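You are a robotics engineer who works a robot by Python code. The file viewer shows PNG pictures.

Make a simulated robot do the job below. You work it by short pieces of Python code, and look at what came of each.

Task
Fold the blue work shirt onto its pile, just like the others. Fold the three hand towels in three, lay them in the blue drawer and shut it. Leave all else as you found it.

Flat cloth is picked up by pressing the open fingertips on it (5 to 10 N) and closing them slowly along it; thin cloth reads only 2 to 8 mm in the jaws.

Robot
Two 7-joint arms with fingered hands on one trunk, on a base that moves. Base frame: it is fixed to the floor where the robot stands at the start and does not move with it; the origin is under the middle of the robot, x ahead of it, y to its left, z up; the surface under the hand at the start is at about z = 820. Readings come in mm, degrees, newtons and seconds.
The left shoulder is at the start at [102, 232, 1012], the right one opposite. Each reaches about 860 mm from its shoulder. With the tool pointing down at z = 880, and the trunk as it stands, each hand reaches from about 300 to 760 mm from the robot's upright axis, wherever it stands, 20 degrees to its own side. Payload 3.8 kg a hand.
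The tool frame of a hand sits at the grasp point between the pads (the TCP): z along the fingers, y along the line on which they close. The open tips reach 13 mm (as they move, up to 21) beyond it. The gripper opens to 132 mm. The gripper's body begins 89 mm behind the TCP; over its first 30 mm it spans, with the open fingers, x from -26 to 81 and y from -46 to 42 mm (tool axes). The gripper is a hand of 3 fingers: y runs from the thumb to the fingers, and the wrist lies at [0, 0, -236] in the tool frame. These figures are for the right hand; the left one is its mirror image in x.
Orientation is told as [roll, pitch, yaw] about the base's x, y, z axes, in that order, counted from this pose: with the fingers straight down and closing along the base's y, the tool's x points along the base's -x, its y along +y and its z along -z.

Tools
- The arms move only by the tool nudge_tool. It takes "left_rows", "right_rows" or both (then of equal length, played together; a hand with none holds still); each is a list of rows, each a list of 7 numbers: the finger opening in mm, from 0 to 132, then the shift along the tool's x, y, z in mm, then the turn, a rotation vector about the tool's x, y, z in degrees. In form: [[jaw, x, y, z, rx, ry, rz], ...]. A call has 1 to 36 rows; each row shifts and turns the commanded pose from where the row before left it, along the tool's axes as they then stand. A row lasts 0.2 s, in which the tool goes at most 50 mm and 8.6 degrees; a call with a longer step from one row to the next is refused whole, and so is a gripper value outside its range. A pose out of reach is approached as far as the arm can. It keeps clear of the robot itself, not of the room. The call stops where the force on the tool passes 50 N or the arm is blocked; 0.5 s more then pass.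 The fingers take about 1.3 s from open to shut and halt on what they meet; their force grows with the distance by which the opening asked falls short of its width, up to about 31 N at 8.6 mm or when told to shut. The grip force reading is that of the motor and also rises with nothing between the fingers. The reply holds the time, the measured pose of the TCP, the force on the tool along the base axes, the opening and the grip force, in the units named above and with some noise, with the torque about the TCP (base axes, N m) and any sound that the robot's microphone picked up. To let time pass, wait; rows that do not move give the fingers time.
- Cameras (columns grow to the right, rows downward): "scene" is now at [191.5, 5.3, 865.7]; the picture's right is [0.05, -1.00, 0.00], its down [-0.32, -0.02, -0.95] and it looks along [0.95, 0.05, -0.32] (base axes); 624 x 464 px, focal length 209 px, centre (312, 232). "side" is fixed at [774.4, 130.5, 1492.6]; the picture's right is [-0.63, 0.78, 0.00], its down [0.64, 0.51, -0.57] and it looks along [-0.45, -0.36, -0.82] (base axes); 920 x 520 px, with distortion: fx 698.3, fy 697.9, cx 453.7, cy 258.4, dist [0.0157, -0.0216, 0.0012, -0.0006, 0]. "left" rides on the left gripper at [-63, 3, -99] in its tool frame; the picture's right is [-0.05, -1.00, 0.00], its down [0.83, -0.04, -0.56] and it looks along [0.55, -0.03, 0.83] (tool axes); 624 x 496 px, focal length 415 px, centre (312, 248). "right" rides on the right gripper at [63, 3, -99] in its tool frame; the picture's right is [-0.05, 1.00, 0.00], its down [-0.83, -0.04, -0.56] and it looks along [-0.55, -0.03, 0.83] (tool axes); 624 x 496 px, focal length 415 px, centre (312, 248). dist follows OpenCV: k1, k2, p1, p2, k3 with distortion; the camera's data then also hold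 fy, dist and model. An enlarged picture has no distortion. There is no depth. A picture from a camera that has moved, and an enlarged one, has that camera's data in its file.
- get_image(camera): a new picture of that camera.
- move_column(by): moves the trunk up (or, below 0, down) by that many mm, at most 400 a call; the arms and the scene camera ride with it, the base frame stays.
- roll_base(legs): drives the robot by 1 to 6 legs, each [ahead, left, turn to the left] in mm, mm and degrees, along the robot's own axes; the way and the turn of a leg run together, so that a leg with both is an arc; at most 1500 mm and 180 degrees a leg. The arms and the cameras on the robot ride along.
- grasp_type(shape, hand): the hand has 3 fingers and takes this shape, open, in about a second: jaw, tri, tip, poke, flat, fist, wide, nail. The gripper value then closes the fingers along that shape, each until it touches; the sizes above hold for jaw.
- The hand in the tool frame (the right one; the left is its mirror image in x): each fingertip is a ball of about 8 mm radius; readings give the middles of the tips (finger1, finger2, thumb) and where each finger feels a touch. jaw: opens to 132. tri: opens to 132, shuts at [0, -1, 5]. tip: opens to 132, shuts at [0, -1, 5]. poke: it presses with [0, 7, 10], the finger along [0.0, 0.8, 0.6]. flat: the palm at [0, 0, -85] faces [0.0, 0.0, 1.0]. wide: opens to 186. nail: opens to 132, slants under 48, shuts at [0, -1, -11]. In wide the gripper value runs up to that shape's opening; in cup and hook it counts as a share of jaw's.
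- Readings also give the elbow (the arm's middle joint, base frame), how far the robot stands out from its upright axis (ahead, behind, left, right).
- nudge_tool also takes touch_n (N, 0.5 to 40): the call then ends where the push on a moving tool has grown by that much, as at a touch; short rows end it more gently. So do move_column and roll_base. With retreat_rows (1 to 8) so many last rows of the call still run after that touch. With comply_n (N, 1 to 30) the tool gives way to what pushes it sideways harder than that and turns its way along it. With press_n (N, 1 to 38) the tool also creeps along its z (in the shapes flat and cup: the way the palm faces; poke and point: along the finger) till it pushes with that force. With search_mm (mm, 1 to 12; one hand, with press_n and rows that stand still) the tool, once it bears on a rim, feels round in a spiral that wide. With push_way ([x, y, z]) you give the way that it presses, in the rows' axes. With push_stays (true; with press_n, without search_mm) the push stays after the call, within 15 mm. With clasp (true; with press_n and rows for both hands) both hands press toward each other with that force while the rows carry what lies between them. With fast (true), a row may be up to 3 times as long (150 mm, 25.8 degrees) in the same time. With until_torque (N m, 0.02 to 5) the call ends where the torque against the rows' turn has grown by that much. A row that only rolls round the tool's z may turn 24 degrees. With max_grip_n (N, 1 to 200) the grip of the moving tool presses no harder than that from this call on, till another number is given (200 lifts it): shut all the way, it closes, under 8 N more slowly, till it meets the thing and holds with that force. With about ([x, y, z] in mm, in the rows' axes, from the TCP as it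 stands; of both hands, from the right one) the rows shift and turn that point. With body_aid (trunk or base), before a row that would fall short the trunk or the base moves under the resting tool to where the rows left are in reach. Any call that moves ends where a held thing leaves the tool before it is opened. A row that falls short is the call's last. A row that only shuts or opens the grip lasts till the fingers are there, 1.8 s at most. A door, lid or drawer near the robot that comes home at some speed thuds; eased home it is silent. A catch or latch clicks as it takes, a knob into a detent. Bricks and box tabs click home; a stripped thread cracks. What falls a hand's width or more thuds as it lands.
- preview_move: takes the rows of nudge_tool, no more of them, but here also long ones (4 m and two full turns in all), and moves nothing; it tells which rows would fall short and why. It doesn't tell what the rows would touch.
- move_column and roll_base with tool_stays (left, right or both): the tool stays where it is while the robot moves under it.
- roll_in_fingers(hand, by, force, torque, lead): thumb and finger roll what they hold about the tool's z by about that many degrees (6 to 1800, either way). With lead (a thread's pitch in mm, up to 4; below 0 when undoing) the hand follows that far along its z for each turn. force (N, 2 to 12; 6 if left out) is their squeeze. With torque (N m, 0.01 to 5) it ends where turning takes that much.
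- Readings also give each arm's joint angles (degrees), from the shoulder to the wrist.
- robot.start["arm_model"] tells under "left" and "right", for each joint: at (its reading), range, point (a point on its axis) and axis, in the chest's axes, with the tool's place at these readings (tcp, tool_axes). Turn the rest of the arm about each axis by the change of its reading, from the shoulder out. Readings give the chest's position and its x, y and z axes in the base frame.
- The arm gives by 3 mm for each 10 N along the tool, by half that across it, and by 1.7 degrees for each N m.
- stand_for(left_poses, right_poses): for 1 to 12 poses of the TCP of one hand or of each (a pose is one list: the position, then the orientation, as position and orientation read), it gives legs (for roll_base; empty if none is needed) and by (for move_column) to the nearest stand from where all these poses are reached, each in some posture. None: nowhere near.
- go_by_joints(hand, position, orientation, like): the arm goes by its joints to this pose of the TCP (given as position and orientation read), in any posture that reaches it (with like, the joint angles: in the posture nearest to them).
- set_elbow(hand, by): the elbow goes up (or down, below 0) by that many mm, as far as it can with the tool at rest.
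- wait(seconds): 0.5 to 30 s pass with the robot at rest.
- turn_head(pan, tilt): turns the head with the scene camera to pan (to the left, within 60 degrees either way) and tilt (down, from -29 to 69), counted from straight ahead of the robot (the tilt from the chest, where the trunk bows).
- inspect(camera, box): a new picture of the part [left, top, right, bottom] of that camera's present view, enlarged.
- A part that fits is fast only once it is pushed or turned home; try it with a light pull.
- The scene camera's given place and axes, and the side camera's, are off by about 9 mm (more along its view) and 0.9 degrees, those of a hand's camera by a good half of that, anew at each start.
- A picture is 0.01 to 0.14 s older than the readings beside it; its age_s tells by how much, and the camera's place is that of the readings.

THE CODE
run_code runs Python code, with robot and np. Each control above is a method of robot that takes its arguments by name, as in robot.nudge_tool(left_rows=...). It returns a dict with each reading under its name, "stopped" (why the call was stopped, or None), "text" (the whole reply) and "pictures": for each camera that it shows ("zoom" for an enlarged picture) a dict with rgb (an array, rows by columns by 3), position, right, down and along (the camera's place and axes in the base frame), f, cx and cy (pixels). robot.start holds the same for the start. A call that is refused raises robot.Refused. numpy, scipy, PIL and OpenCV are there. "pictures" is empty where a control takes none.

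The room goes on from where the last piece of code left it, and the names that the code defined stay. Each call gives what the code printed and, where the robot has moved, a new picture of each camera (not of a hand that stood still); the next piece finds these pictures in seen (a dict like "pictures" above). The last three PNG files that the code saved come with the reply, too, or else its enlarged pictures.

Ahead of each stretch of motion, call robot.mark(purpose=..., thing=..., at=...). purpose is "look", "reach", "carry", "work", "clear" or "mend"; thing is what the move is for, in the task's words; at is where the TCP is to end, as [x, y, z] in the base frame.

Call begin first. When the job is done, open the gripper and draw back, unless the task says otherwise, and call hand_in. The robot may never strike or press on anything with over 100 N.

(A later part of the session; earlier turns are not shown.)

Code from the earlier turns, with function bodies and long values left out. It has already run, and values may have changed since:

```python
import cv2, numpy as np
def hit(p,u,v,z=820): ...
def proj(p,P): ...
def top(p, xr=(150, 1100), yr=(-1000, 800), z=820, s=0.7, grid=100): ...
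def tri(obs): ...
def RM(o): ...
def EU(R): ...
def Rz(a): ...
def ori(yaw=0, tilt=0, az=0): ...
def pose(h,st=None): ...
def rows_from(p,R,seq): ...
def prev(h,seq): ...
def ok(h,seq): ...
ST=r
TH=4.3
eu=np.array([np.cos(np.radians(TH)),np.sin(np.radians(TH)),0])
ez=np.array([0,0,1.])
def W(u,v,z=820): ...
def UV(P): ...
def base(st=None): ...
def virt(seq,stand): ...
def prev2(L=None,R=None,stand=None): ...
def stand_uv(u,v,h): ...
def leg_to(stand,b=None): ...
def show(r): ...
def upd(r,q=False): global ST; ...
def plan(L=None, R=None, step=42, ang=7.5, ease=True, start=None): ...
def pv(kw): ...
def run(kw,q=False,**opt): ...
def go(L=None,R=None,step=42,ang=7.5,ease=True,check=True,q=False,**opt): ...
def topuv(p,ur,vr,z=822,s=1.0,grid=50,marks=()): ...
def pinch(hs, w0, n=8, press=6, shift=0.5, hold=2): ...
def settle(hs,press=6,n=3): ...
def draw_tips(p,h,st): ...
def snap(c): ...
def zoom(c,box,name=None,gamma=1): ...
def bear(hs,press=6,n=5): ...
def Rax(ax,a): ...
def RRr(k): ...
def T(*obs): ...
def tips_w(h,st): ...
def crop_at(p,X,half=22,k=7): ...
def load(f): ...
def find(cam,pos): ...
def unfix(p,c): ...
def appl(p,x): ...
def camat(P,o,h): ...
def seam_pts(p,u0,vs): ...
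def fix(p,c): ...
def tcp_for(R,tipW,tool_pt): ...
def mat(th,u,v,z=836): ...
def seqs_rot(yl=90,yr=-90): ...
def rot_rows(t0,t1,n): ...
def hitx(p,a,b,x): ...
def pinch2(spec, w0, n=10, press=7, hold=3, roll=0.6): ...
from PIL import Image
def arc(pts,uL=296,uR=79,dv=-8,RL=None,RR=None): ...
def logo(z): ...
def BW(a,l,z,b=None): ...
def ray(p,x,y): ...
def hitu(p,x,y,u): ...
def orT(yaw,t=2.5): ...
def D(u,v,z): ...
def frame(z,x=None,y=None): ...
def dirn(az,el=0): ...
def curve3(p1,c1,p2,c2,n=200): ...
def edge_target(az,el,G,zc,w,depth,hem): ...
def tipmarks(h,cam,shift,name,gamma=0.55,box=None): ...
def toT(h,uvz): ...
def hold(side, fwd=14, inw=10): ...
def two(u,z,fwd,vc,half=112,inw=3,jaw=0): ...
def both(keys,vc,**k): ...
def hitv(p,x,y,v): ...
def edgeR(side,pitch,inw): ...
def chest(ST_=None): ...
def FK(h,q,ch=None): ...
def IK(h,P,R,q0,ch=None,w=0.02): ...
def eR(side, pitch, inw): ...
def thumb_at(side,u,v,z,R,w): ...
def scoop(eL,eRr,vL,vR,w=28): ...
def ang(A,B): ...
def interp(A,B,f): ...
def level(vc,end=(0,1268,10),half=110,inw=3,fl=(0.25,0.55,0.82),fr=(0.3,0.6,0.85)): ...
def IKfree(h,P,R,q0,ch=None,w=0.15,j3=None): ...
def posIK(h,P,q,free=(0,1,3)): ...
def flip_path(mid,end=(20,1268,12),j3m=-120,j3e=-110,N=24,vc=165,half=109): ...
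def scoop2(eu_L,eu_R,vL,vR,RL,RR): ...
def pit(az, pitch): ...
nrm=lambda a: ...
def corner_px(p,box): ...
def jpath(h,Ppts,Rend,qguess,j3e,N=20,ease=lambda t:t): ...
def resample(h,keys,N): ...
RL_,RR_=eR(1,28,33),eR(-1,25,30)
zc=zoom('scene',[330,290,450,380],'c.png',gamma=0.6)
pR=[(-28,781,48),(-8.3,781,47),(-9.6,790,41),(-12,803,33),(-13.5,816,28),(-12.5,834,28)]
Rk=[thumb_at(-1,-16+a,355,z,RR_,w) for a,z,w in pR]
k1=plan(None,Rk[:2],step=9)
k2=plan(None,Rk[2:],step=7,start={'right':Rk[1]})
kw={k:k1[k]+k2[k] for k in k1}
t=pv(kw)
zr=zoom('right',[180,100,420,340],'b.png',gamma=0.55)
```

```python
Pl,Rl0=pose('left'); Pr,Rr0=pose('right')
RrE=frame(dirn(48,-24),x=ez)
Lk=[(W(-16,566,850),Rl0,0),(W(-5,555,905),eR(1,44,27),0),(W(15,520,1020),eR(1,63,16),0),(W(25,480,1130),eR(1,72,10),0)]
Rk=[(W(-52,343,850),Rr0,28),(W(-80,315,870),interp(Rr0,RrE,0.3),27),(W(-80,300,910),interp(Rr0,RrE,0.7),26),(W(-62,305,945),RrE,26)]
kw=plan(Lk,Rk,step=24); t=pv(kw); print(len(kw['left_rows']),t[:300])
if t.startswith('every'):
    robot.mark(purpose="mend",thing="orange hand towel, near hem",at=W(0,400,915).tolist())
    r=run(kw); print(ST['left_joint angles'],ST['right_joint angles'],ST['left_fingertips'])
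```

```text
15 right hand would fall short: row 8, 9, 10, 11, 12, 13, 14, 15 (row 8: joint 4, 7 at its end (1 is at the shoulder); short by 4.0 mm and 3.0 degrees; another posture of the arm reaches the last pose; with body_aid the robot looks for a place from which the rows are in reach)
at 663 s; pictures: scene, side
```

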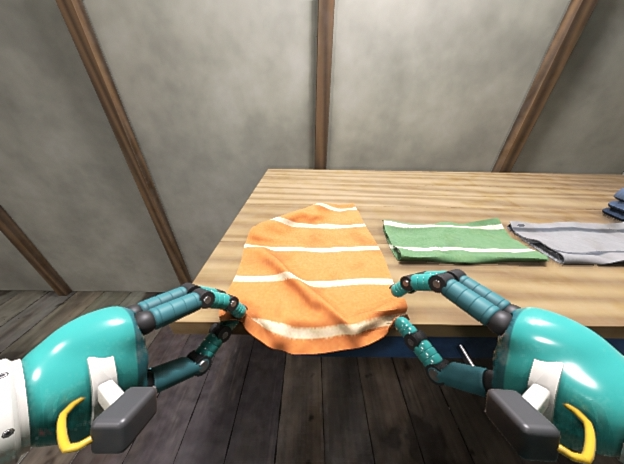

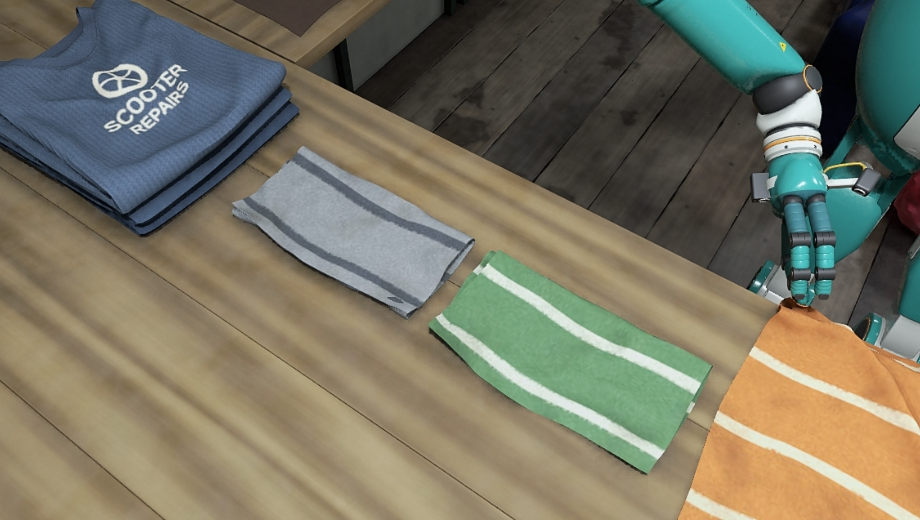

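```python
opts=[]
for du,az_,el2 in [(80,52,-24),(110,55,-24),(140,55,-24),(110,65,-28)]:
    RrE=frame(dirn(az_,el2),x=ez)
    Lk=[(W(-16,566,850),Rl0,0),(W(0,555,915),eR(1,44,27),0),(W(20+du*0.4,525,1035),eR(1,62,16),0),(W(25+du,485,1145),eR(1,70,10),0)]
    Rk=[(W(-52,343,852),Rr0,28),(W(-55,312,885),interp(Rr0,RrE,0.15),27),(W(-62+du*0.6,292,930),interp(Rr0,RrE,0.55),26),(W(-62+du,300,960),RrE,26)]
    kw=plan(Lk,Rk,step=24); t=pv(kw); print(du,az_,len(kw['left_rows']),t[:200]); opts.append((kw,t))
```

```text
80 52 16 every row is in reach
110 55 17 every row is in reach
140 55 18 every row is in reach
110 65 17 every row is in reach
at 663 s; pictures: scene, side
```

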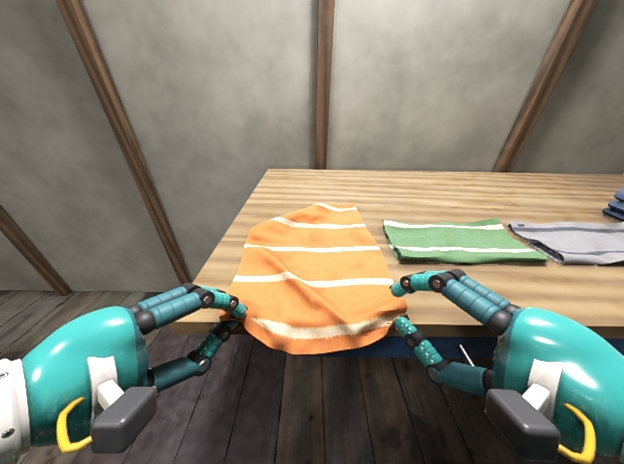

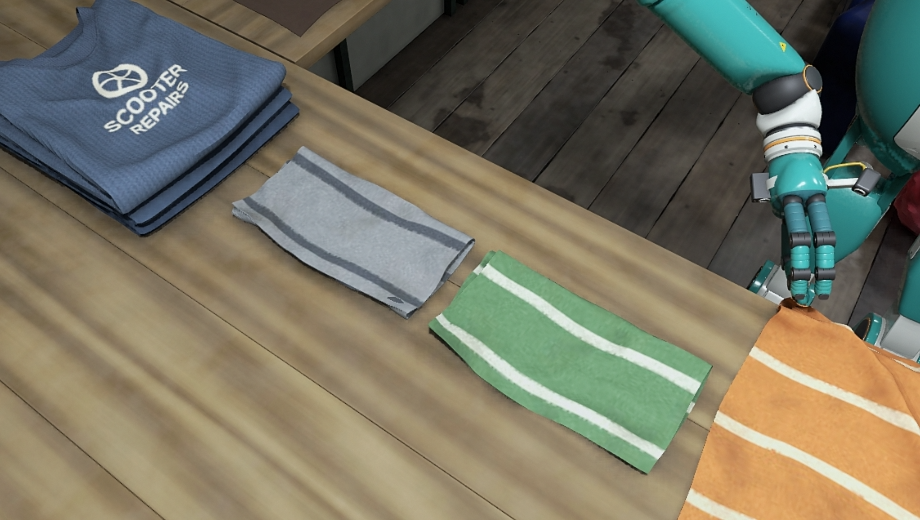

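```python
robot.mark(purpose="mend",thing="orange hand towel, near hem",at=W(80,400,930).tolist())
r=run(opts[0][0]); print(ST['left_joint angles'],ST['right_joint angles'],ST['left_fingertips'])
```

```text
left uv [ 104.5  485.3 1145.1] xyz [335.8, 320.8, 1145.1] o [20.3, -9.5, -88.9] F [0.2, -0.4, -0.7] open 0.0 g 12.0
right uv [ 17.  300.3 962. ] xyz [262.4, 129.7, 962.0] o [1.0, 65.8, -122.5] F [0.7, 0.0, 0.8] open 27.1 g 0.1
t 666.6 base [-168.8, 269.8, 4.3] stopped None ["left joints allow a turn about the tool's z of: [60.0, -280.0]", "right joints allow a turn about the tool's z of: [100.0, -360.0]"]
[89.9, 32.3, -39.0, 92.3, -108.5, 107.1, -112.2] [45.5, 88.7, -66.1, 130.3, -10.2, -4.5, 173.6] [[-12.8, 3.7, 6.2], [12.0, 6.0, 6.7], [0.3, -6.9, 5.0]]
at 667 s; pictures: scene, right, left, side
```

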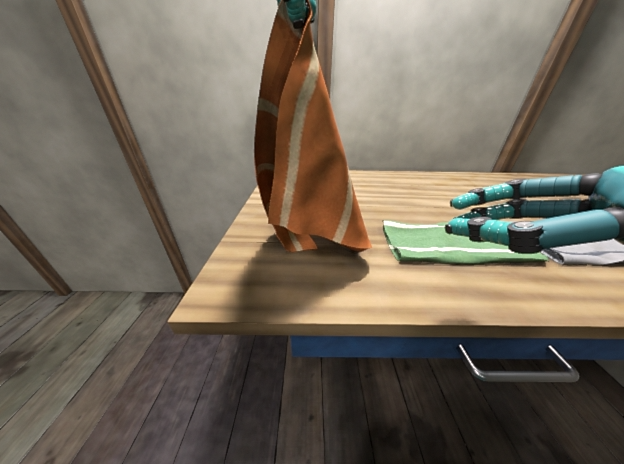

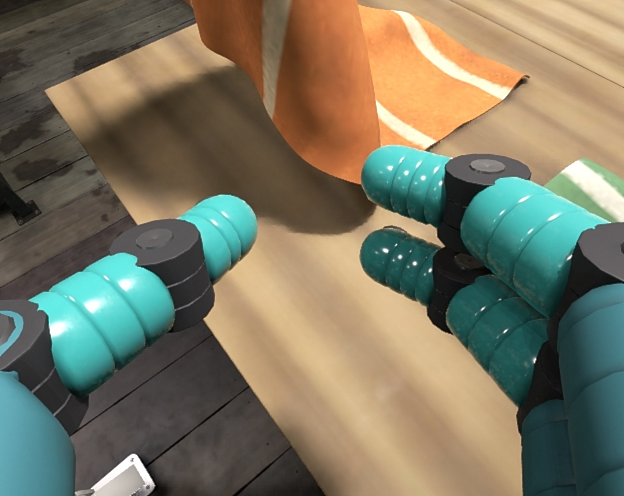

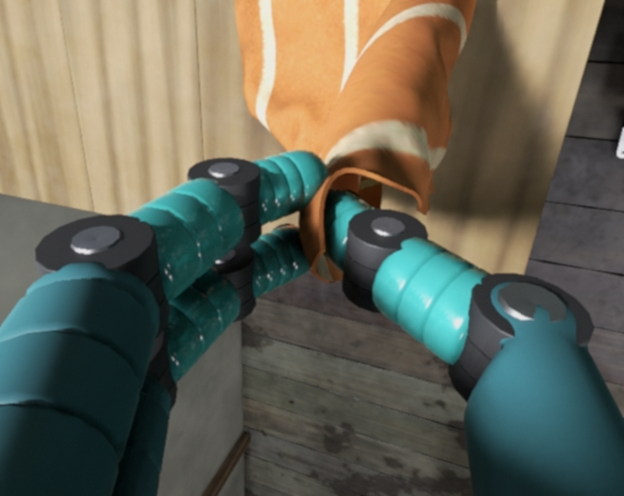

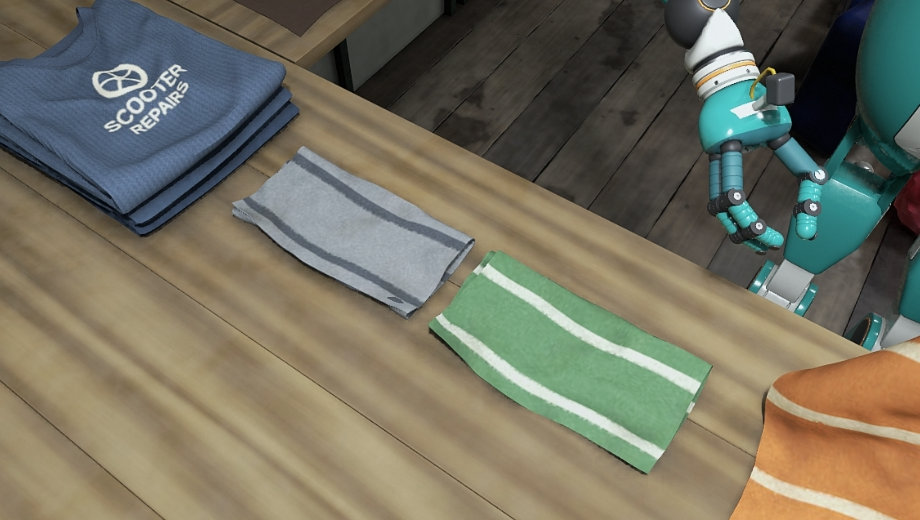

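```python
Pl,Rl0=pose('left')
RlE=ori(TH+30,16,TH-30)
kw=plan([(W(108,475,1152),RlE,0)],None,step=20,ang=6.5); t=pv(kw); print(len(kw['left_rows']),t[:200])
if t.startswith('every'):
    robot.mark(purpose="mend",thing="orange hand towel, near hem",at=W(108,475,1152).tolist())
    r=run(kw); print(ST['left_joint angles'],ST['left_fingertips'])
```

```text
19 every row is in reach
left uv [ 110.5  473.2 1152.6] xyz [342.7, 309.2, 1152.6] o [-14.2, -8.1, 35.0] F [0.3, 0.3, 0.1] open 0.0 g 12.2
right uv [ 16.9 300.2 962.3] xyz [262.3, 129.6, 962.3] o [0.5, 66.1, -123.0] F [-0.4, 0.2, 0.0] open 27.1 g 0.1
t 675.0 base [-168.8, 269.8, 4.3] stopped None ["left joints allow a turn about the tool's z of: [180.0, -160.0]"]
[102.1, 36.0, -55.1, 82.4, -92.9, 98.5, 8.0] [[-11.9, 3.8, 5.8], [11.8, 5.1, 4.0], [0.5, -6.7, 6.5]]
at 675 s; pictures: scene, left, side
```

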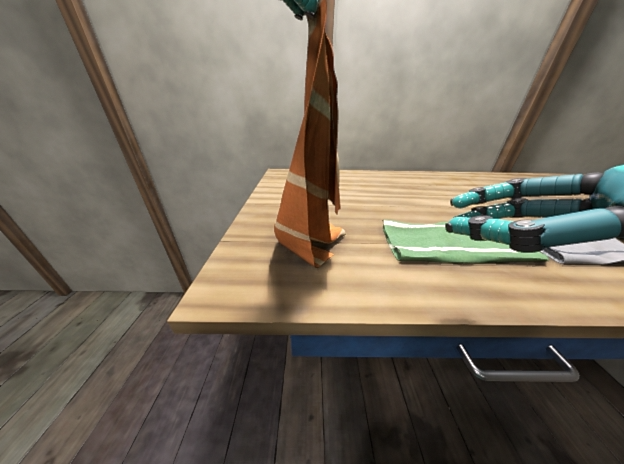

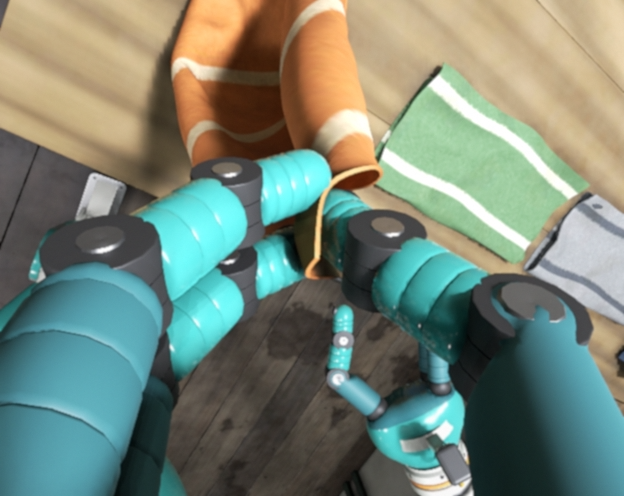

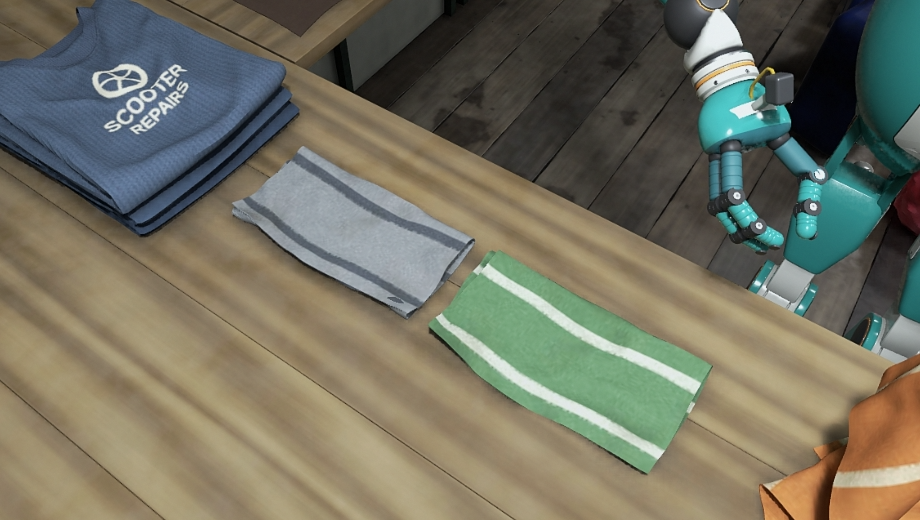

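```python
pr=snap('right'); Image.fromarray((255*(pr['rgb']/255.)**0.7).astype(np.uint8)).save('a.png')
zc=zoom('scene',[265,130,385,275],'b.png',gamma=0.5)
zr=zoom('right',[210,0,470,200],'c.png',gamma=0.6)
```

```text
at 679 s; pictures: a.png, b.png, c.png
```

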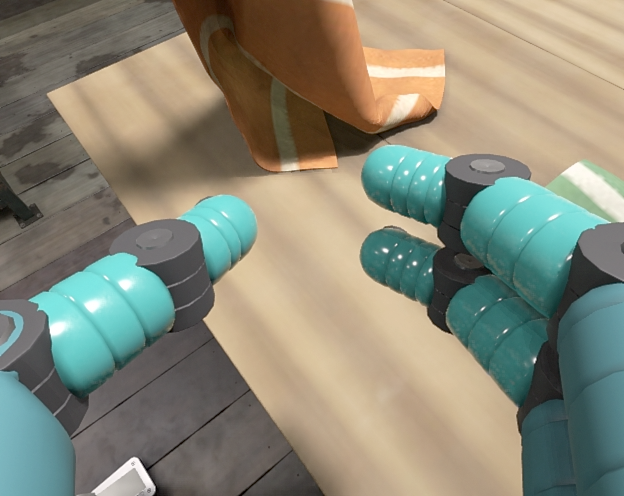

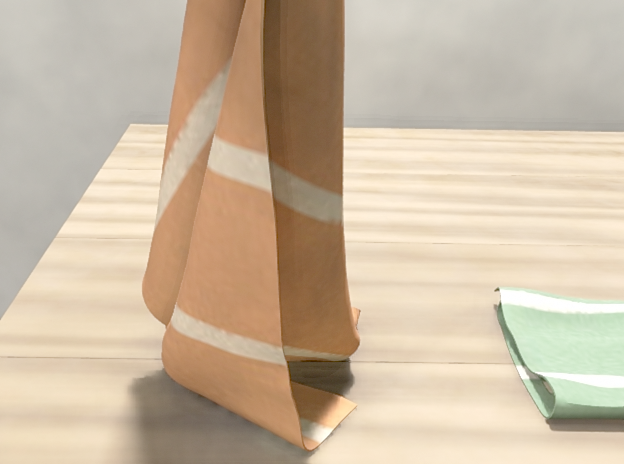

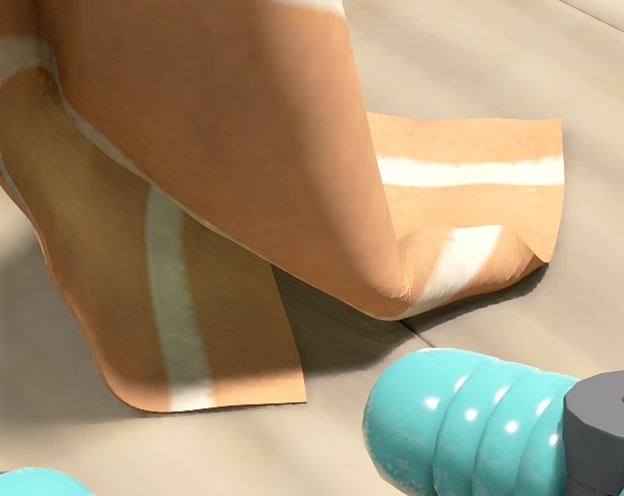

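```python
pc=snap('scene'); ps=snap('side'); pl=snap('left')
zc=zoom('scene',[200,0,440,280],'a.png',gamma=0.5)
zs=zoom('side',[720,330,920,520],'b.png',gamma=0.8)
Image.fromarray((255*(pl['rgb']/255.)**0.7).astype(np.uint8)).save('c.png')
```

```text
at 680 s; pictures: a.png, b.png, c.png
```

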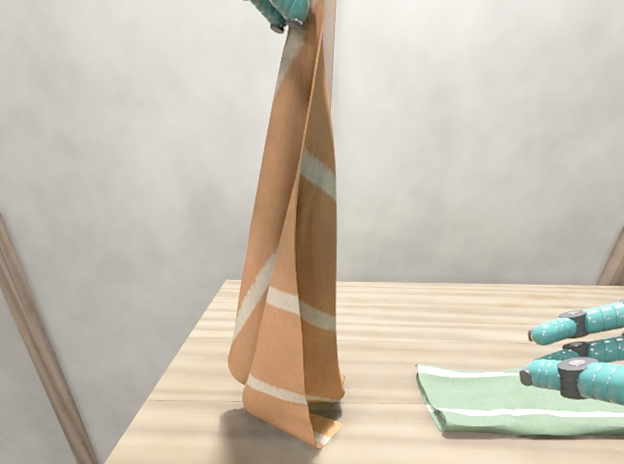

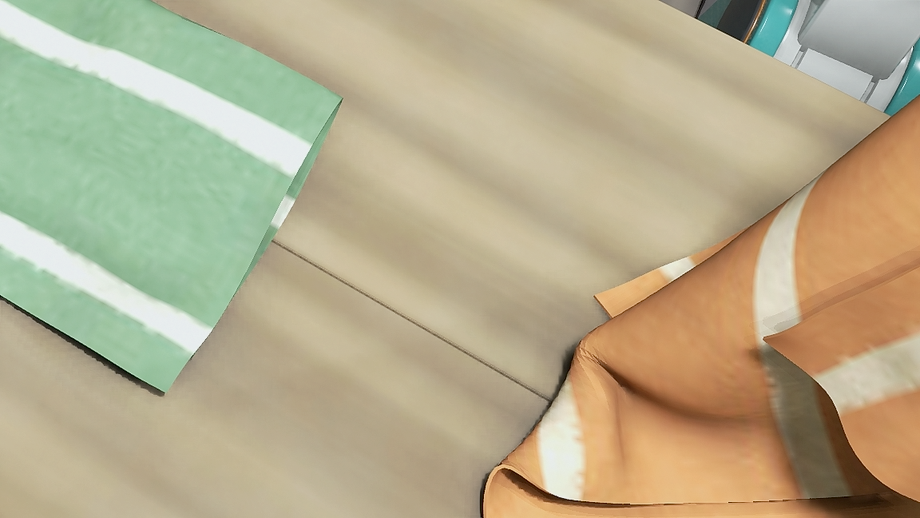

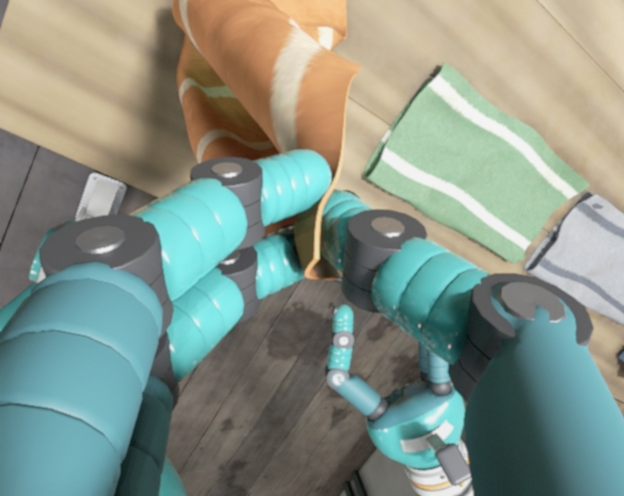

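```python
zl=zoom('left',[160,0,400,190],'a.png',gamma=0.7); zs=zoom('side',[820,390,920,520],'b.png',gamma=0.8)
zr=zoom('right',[160,0,460,200],'c.png',gamma=0.6)
```

```text
at 680 s; pictures: a.png, b.png, c.png
```

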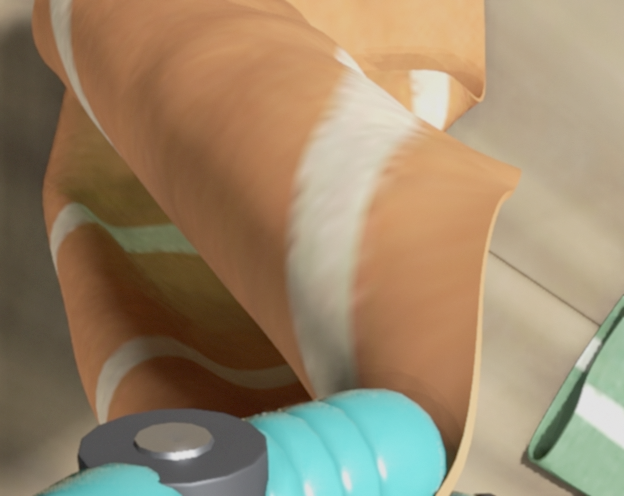

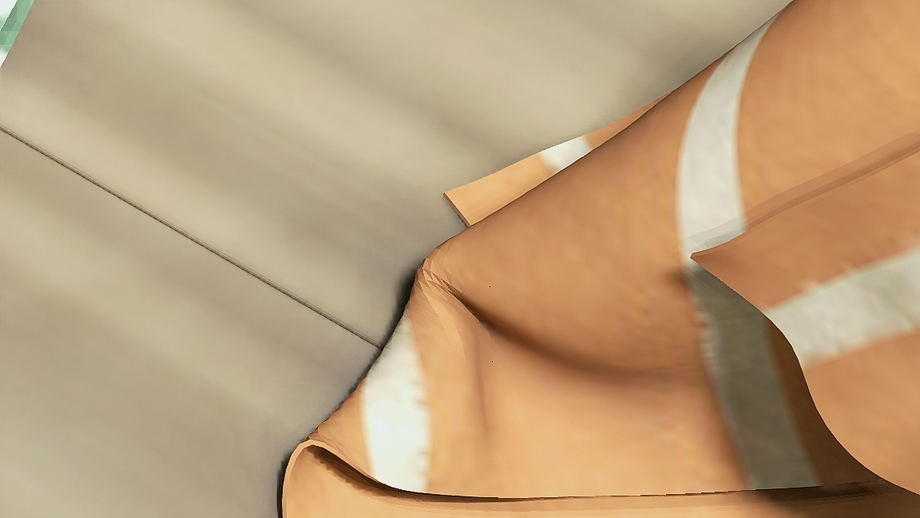

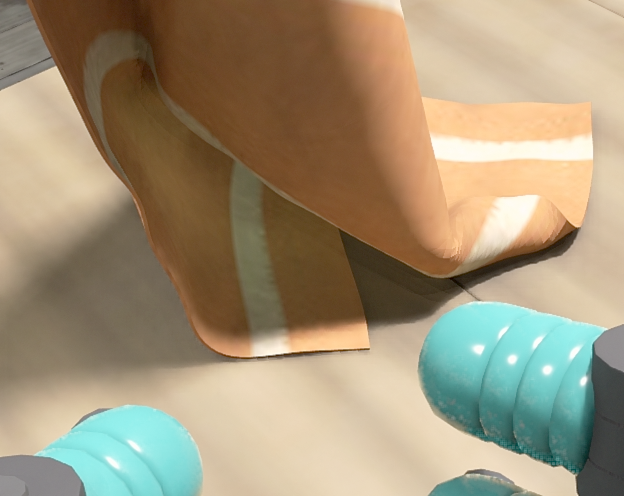

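```python
print('corner',T((zs,691,257),(zl,521,172)))
print('stripe near',T((zs,765,313),(zl,423,122)),'far',T((zs,800,365),(zl,365,80)))
print('hem',curve3(zs,[(740,237),(790,205),(850,178),(915,152)],zl,[(521,172),(512,190),(497,205),(487,250),(480,330),(472,420)]))
print('body stripe at right silhouette',T((zs,765,22),(zr,398,5)))
print('foot',T((zs,428,262),(zr,455,255)),UV(hit(zs,444,193,822)))
```

```text
corner (array([185.8, 423.8, 956. ]), array([6.7, 6.7]))
stripe near (array([181.9, 446.6, 940. ]), array([3.1, 3.1])) far (array([182.6, 461.3, 927.4]), array([0.8, 0.8]))
hem [[ 183.8  427.4  967.3    6.4]
 [ 181.   430.5  979.7    5.1]
 [ 178.5  434.6  992.8    4.5]
 [ 176.2  438.9 1006.1    4.2]]
body stripe at right silhouette (array([129.3, 421.7, 941.3]), array([11.2, 11.2]))
foot (array([158.6, 409.2, 846.6]), array([1.2, 1.2])) [124.2 413.4 822. ]
at 680 s; pictures: none, as the robot has not moved
```

```python
Pr,Rr0=pose('right')
Rr=frame(dirn(86,-22),x=D(-0.12,0,1))
G=W(183,431,970)+11*Rr[:,2]; pre=G-65*Rr[:,2]
Rk=[(W(110,320,985),interp(Rr0,Rr,0.6),25),(pre,Rr,24)]
kw=plan(None,Rk+[(G,Rr,24)],step=28); print(pv(kw)[:250])
robot.mark(purpose="reach",thing="orange hand towel, second hem corner",at=G.tolist())
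r=go(R=Rk,step=28)
p=tipmarks('right','right',65*Rr[:,2],'a.png',box=[140,0,500,290]); print(ST['right_joint angles'])
zs=zoom('side',[820,390,920,520],'b.png',gamma=0.8)
```

```text
every row is in reach
left uv [ 109.5  473.  1152.3] xyz [341.7, 308.9, 1152.3] o [-14.2, -8.1, 35.0] F [0.0, -0.1, 0.3] open 0.0 g 11.7
right uv [180.  379.4 987.1] xyz [419.0, 220.8, 987.1] o [17.2, 66.9, -71.4] F [-0.2, -0.3, 0.3] open 24.5 g 0.0
t 682.0 base [-168.8, 269.8, 4.3] stopped None ["right joints allow a turn about the tool's z of: [30.0, -360.0]"]
[84.2, 52.3, -94.0, 62.6, -0.2, 55.6, 160.1]
at 682 s; pictures: scene, right, side, x.png, a.png, b.png
```

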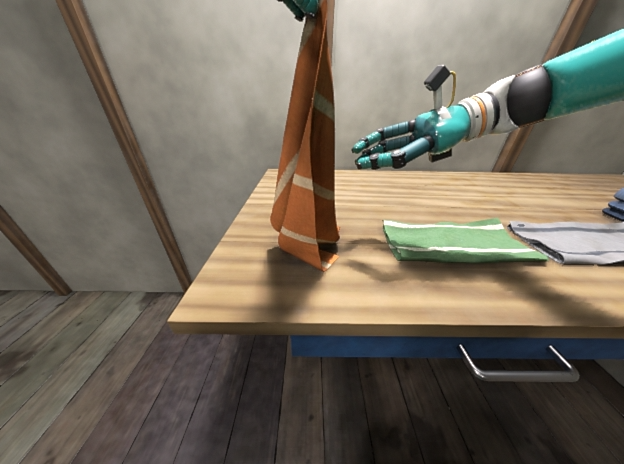

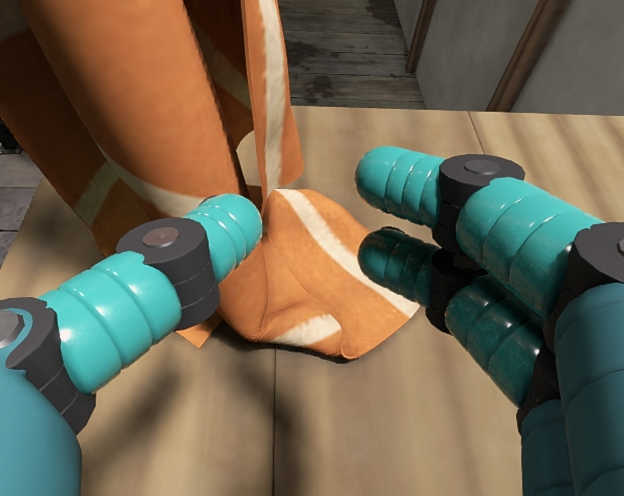

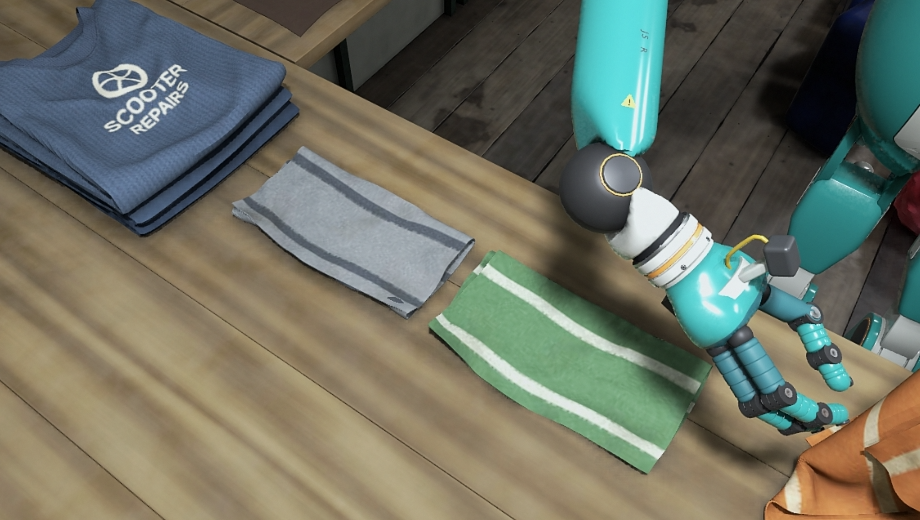

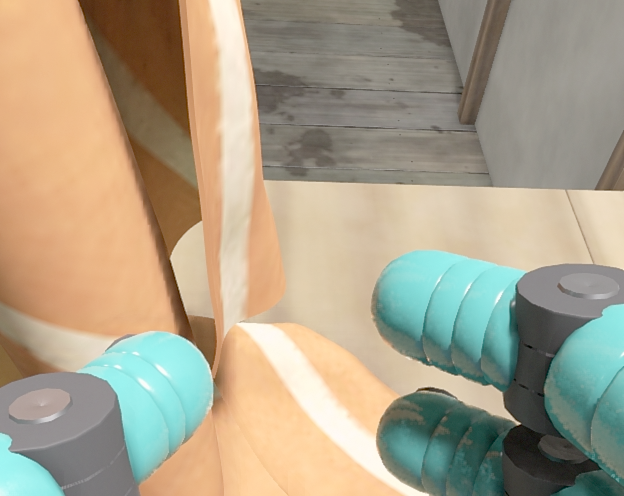

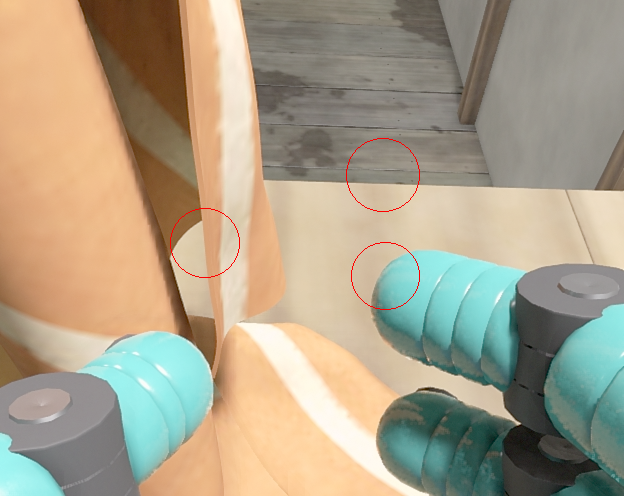

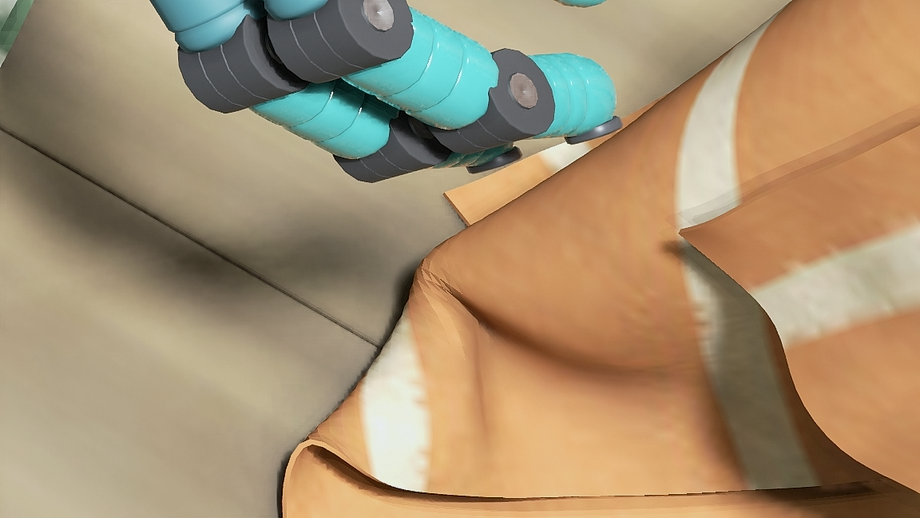

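```python
Xc,e=T((zs,679,232),(p,218,380)); print('corner',Xc,e)
print('stripe',T((zs,752,292),(p,222,335)),T((zs,785,345),(p,243,317)))
print('hem',curve3(zs,[(720,216),(780,186),(840,162),(910,133)],p,[(218,380),(216,345),(210,280),(200,200),(190,110),(180,0)]))
print('body stripe',curve3(zs,[(735,70),(710,130),(706,200),(712,270)],p,[(0,325),(60,350),(110,362),(150,365),(190,365)]))
print('body sil',[hitv(p,x,y,v).round() for x,y,v in [(190,335,440),(170,260,440),(140,170,440),(190,335,460),(170,260,460)]])
```

```text
corner [164.4 435.1 919. ] [1.3 1.3]
stripe (array([165.6, 453.5, 914.9]), array([0.4, 0.4])) (array([171.6, 463.1, 912.2]), array([0.4, 0.4]))
hem [[164.7 437.8 934.2   0. ]
 [163.8 440.3 952.7   0.1]
 [162.6 443.8 968.3   0.1]
 [161.5 447.5 986.3   0. ]]
body stripe [[128.5 432.2 932.    0. ]
 [141.5 433.1 926.5   0. ]
 [152.5 439.2 918.4   0. ]
 [156.8 450.  903.4   1.2]]
body sil [array([158., 440., 930.]), array([155., 440., 956.]), array([151., 440., 979.]), array([156., 460., 907.]), array([152., 460., 937.])]
at 682 s; pictures: none, as the robot has not moved
```

```python
Pl,Rl0=pose('left')
Rr=frame(dirn(80,-20),x=D(0,0,1))
r=go(L=[(Pl+50*eu+6*ez,Rl0,0)],R=[(W(196,385,968),Rr,24)],step=10)
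robot.wait(seconds=1)
p=zoom('right',[140,0,500,290],'a.png',gamma=0.6)
zs=zoom('side',[800,390,920,520],'b.png',gamma=0.8); zl=zoom('left',[160,0,400,190],'c.png',gamma=0.7)
```

```text
left uv [ 160.2  474.3 1157.3] xyz [392.2, 314.0, 1157.3] o [-14.2, -8.1, 35.0] F [0.0, 0.5, 0.4] open 0.0 g 12.2
right uv [196.8 386.1 967.3] xyz [435.3, 228.8, 967.3] o [0.3, 69.7, -95.0] F [-0.6, 0.7, 0.0] open 24.5 g 0.1
t 683.9 base [-168.8, 269.8, 4.3] stopped None ["left joints allow a turn about the tool's z of: [160.0, -170.0]", "right joints allow a turn about the tool's z of: [30.0, -360.0]"]
at 685 s; pictures: scene, right, left, side, a.png, b.png, c.png
```

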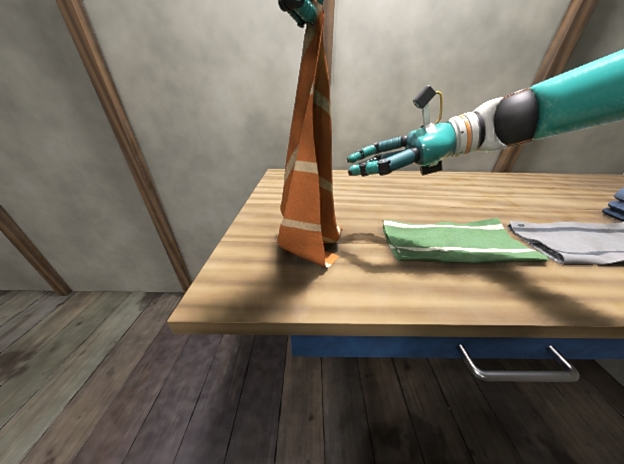

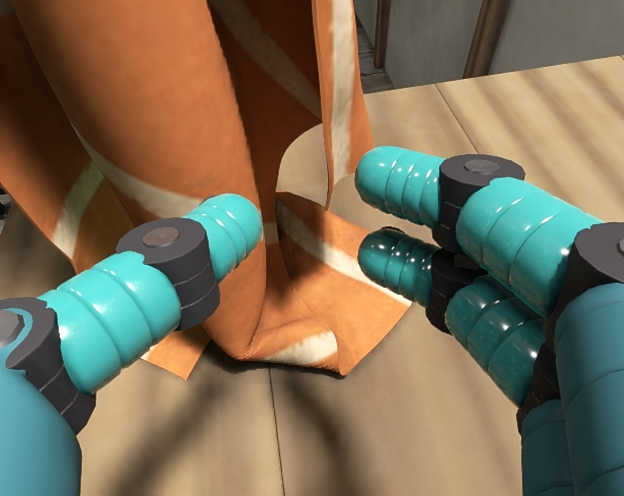

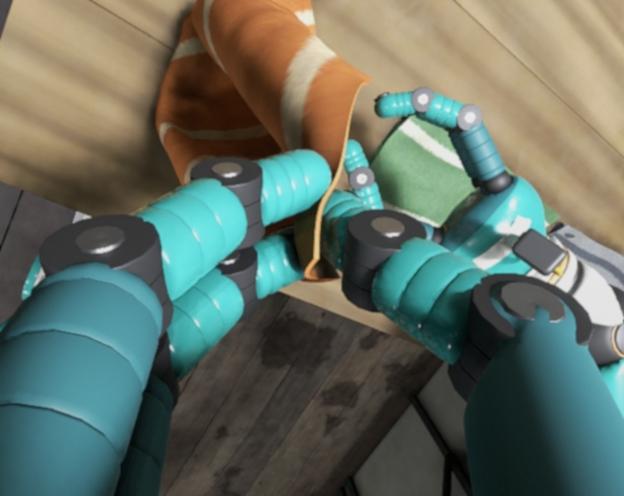

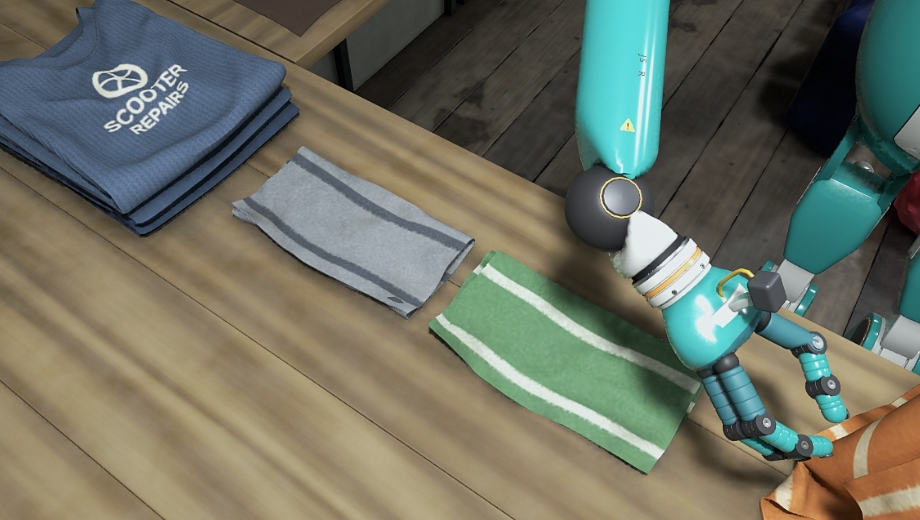

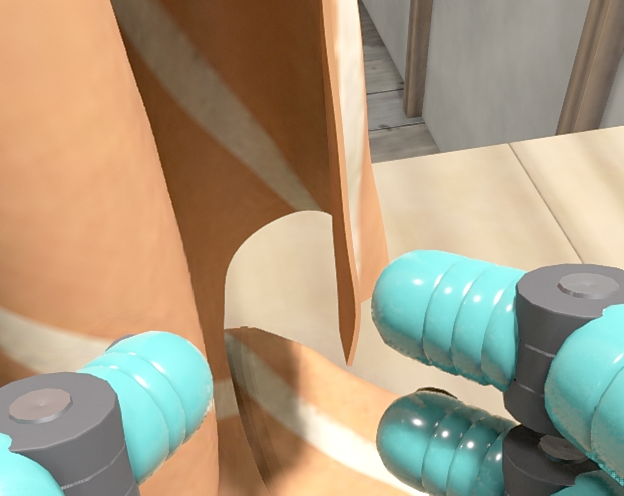

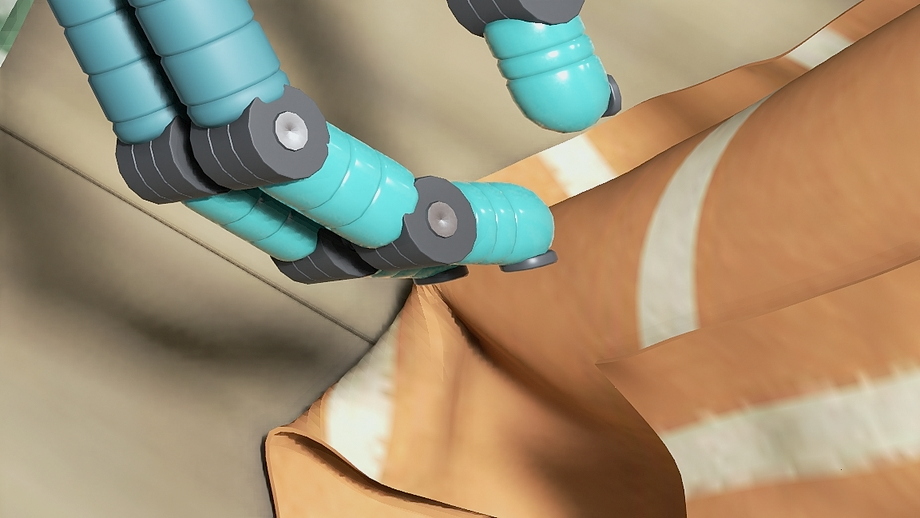

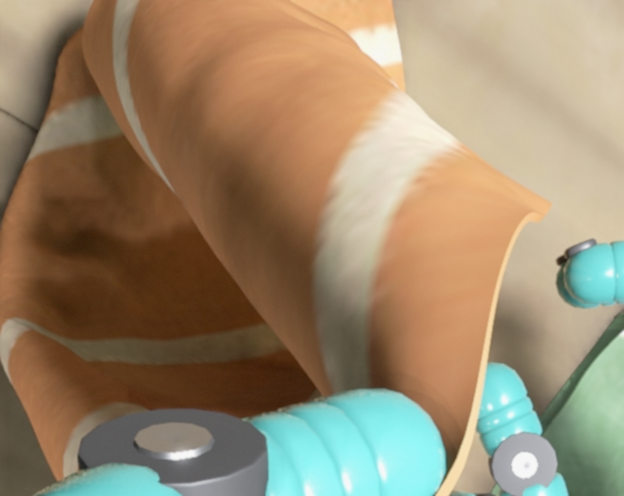

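```python
Xc,e=T((zs,596,363),(p,349,367)); print('corner',Xc,e, T((zl,549,206),(p,349,367)))
print('stripe',T((zs,660,433),(p,358,320)))
hem=curve3(zs,[(650,345),(710,325),(780,305),(850,280)],p,[(349,367),(341,330),(335,270),(331,190),(326,100),(321,0)]); print(hem)
hp=W(*hem[np.argmin(np.abs(hem[:,2]-Xc[2]-22)),:3]); print(UV(hp))
```

```text
corner [211.5 422.9 932.2] [3.6 3.6] (array([219. , 403.2, 952.3]), array([9.9, 9.9]))
stripe (array([217.3, 438.4, 930. ]), array([3.5, 3.5]))
[[ 211.8  427.4  954.     0. ]
 [ 211.8  430.5  971.4    0.1]
 [ 212.   434.4  989.6    0. ]
 [ 210.2  438.3 1000.4    2.9]]
[211.8 427.4 954. ]
at 685 s; pictures: none, as the robot has not moved
```

```python
p=zoom('right',[140,0,500,290],'a.png',gamma=0.6)
zs=zoom('side',[800,390,920,520],'b.png',gamma=0.8)
```

```text
at 687 s; pictures: a.png, b.png
```

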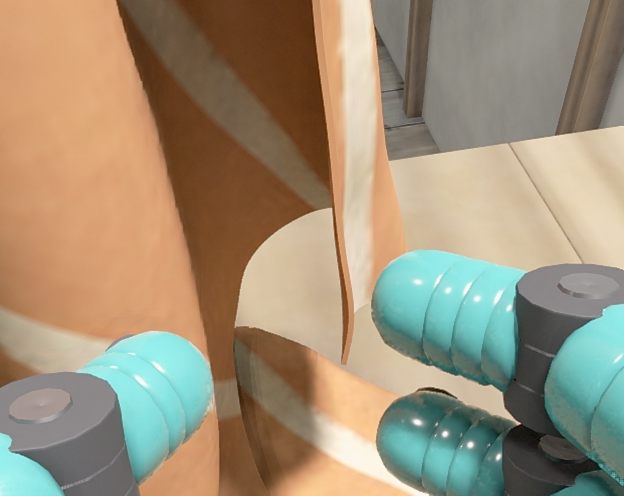

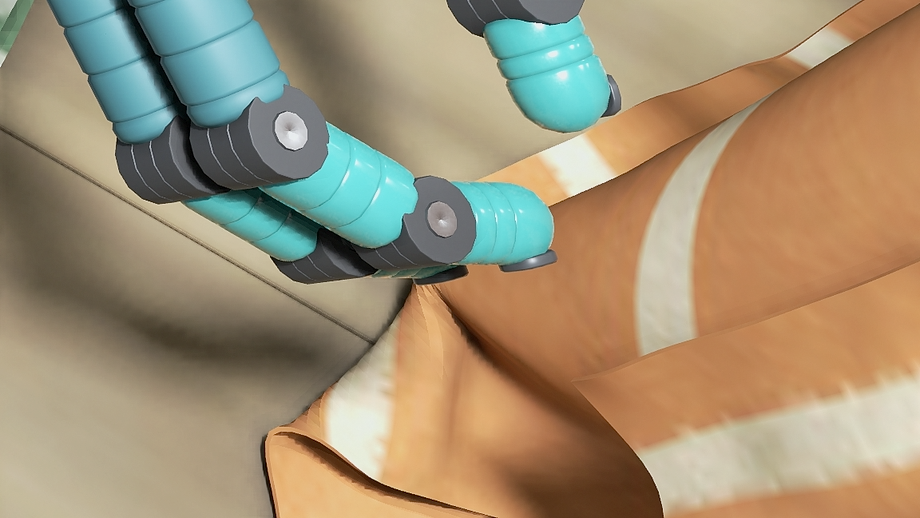

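```python
Xc2,e=T((zs,574,381),(p,345,365)); print('corner',Xc2,e,'stripe',T((zs,635,450),(p,354,315)))
hem2=curve3(zs,[(630,363),(690,340),(760,318)],p,[(345,365),(344,320),(339,270),(332,200),(324,100),(315,0)]); print(hem2)
Cm=(W(*Xc)+W(*Xc2))/2
G=Cm+D(0,4,22)+12*Rr[:,2]; print(UV(G))
robot.mark(purpose="reach",thing="orange hand towel, second hem corner",at=G.tolist())
r=go(R=[(G-26*Rr[:,2],Rr,24),(G,Rr,24)],step=14)
p=zoom('right',[160,60,460,340],'a.png',gamma=0.6); zs=zoom('side',[800,390,920,520],'b.png',gamma=0.8)
```

```text
corner [212.9 424.1 927.7] [0.7 0.7] stripe (array([218.8, 439.1, 926.9]), array([0.1, 0.1]))
[[213.1 427.4 946.4   0.1]
 [212.4 430.6 963.9   0. ]
 [211.9 434.4 982.3   0. ]]
[214.2 438.6 947.8]
left uv [ 160.2  474.4 1157.3] xyz [392.2, 314.1, 1157.3] o [-14.2, -8.2, 35.0] F [-0.9, -0.9, -0.3] open 0.0 g 11.8
right uv [215.5 438.8 948.2] xyz [450.0, 282.7, 948.2] o [0.2, 70.2, -95.6] F [0.6, -0.1, 0.1] open 24.5 g 0.0
t 688.4 base [-168.8, 269.8, 4.3] stopped None ["right joints allow a turn about the tool's z of: [20.0, -360.0]"]
at 688 s; pictures: scene, right, side, a.png, b.png
```

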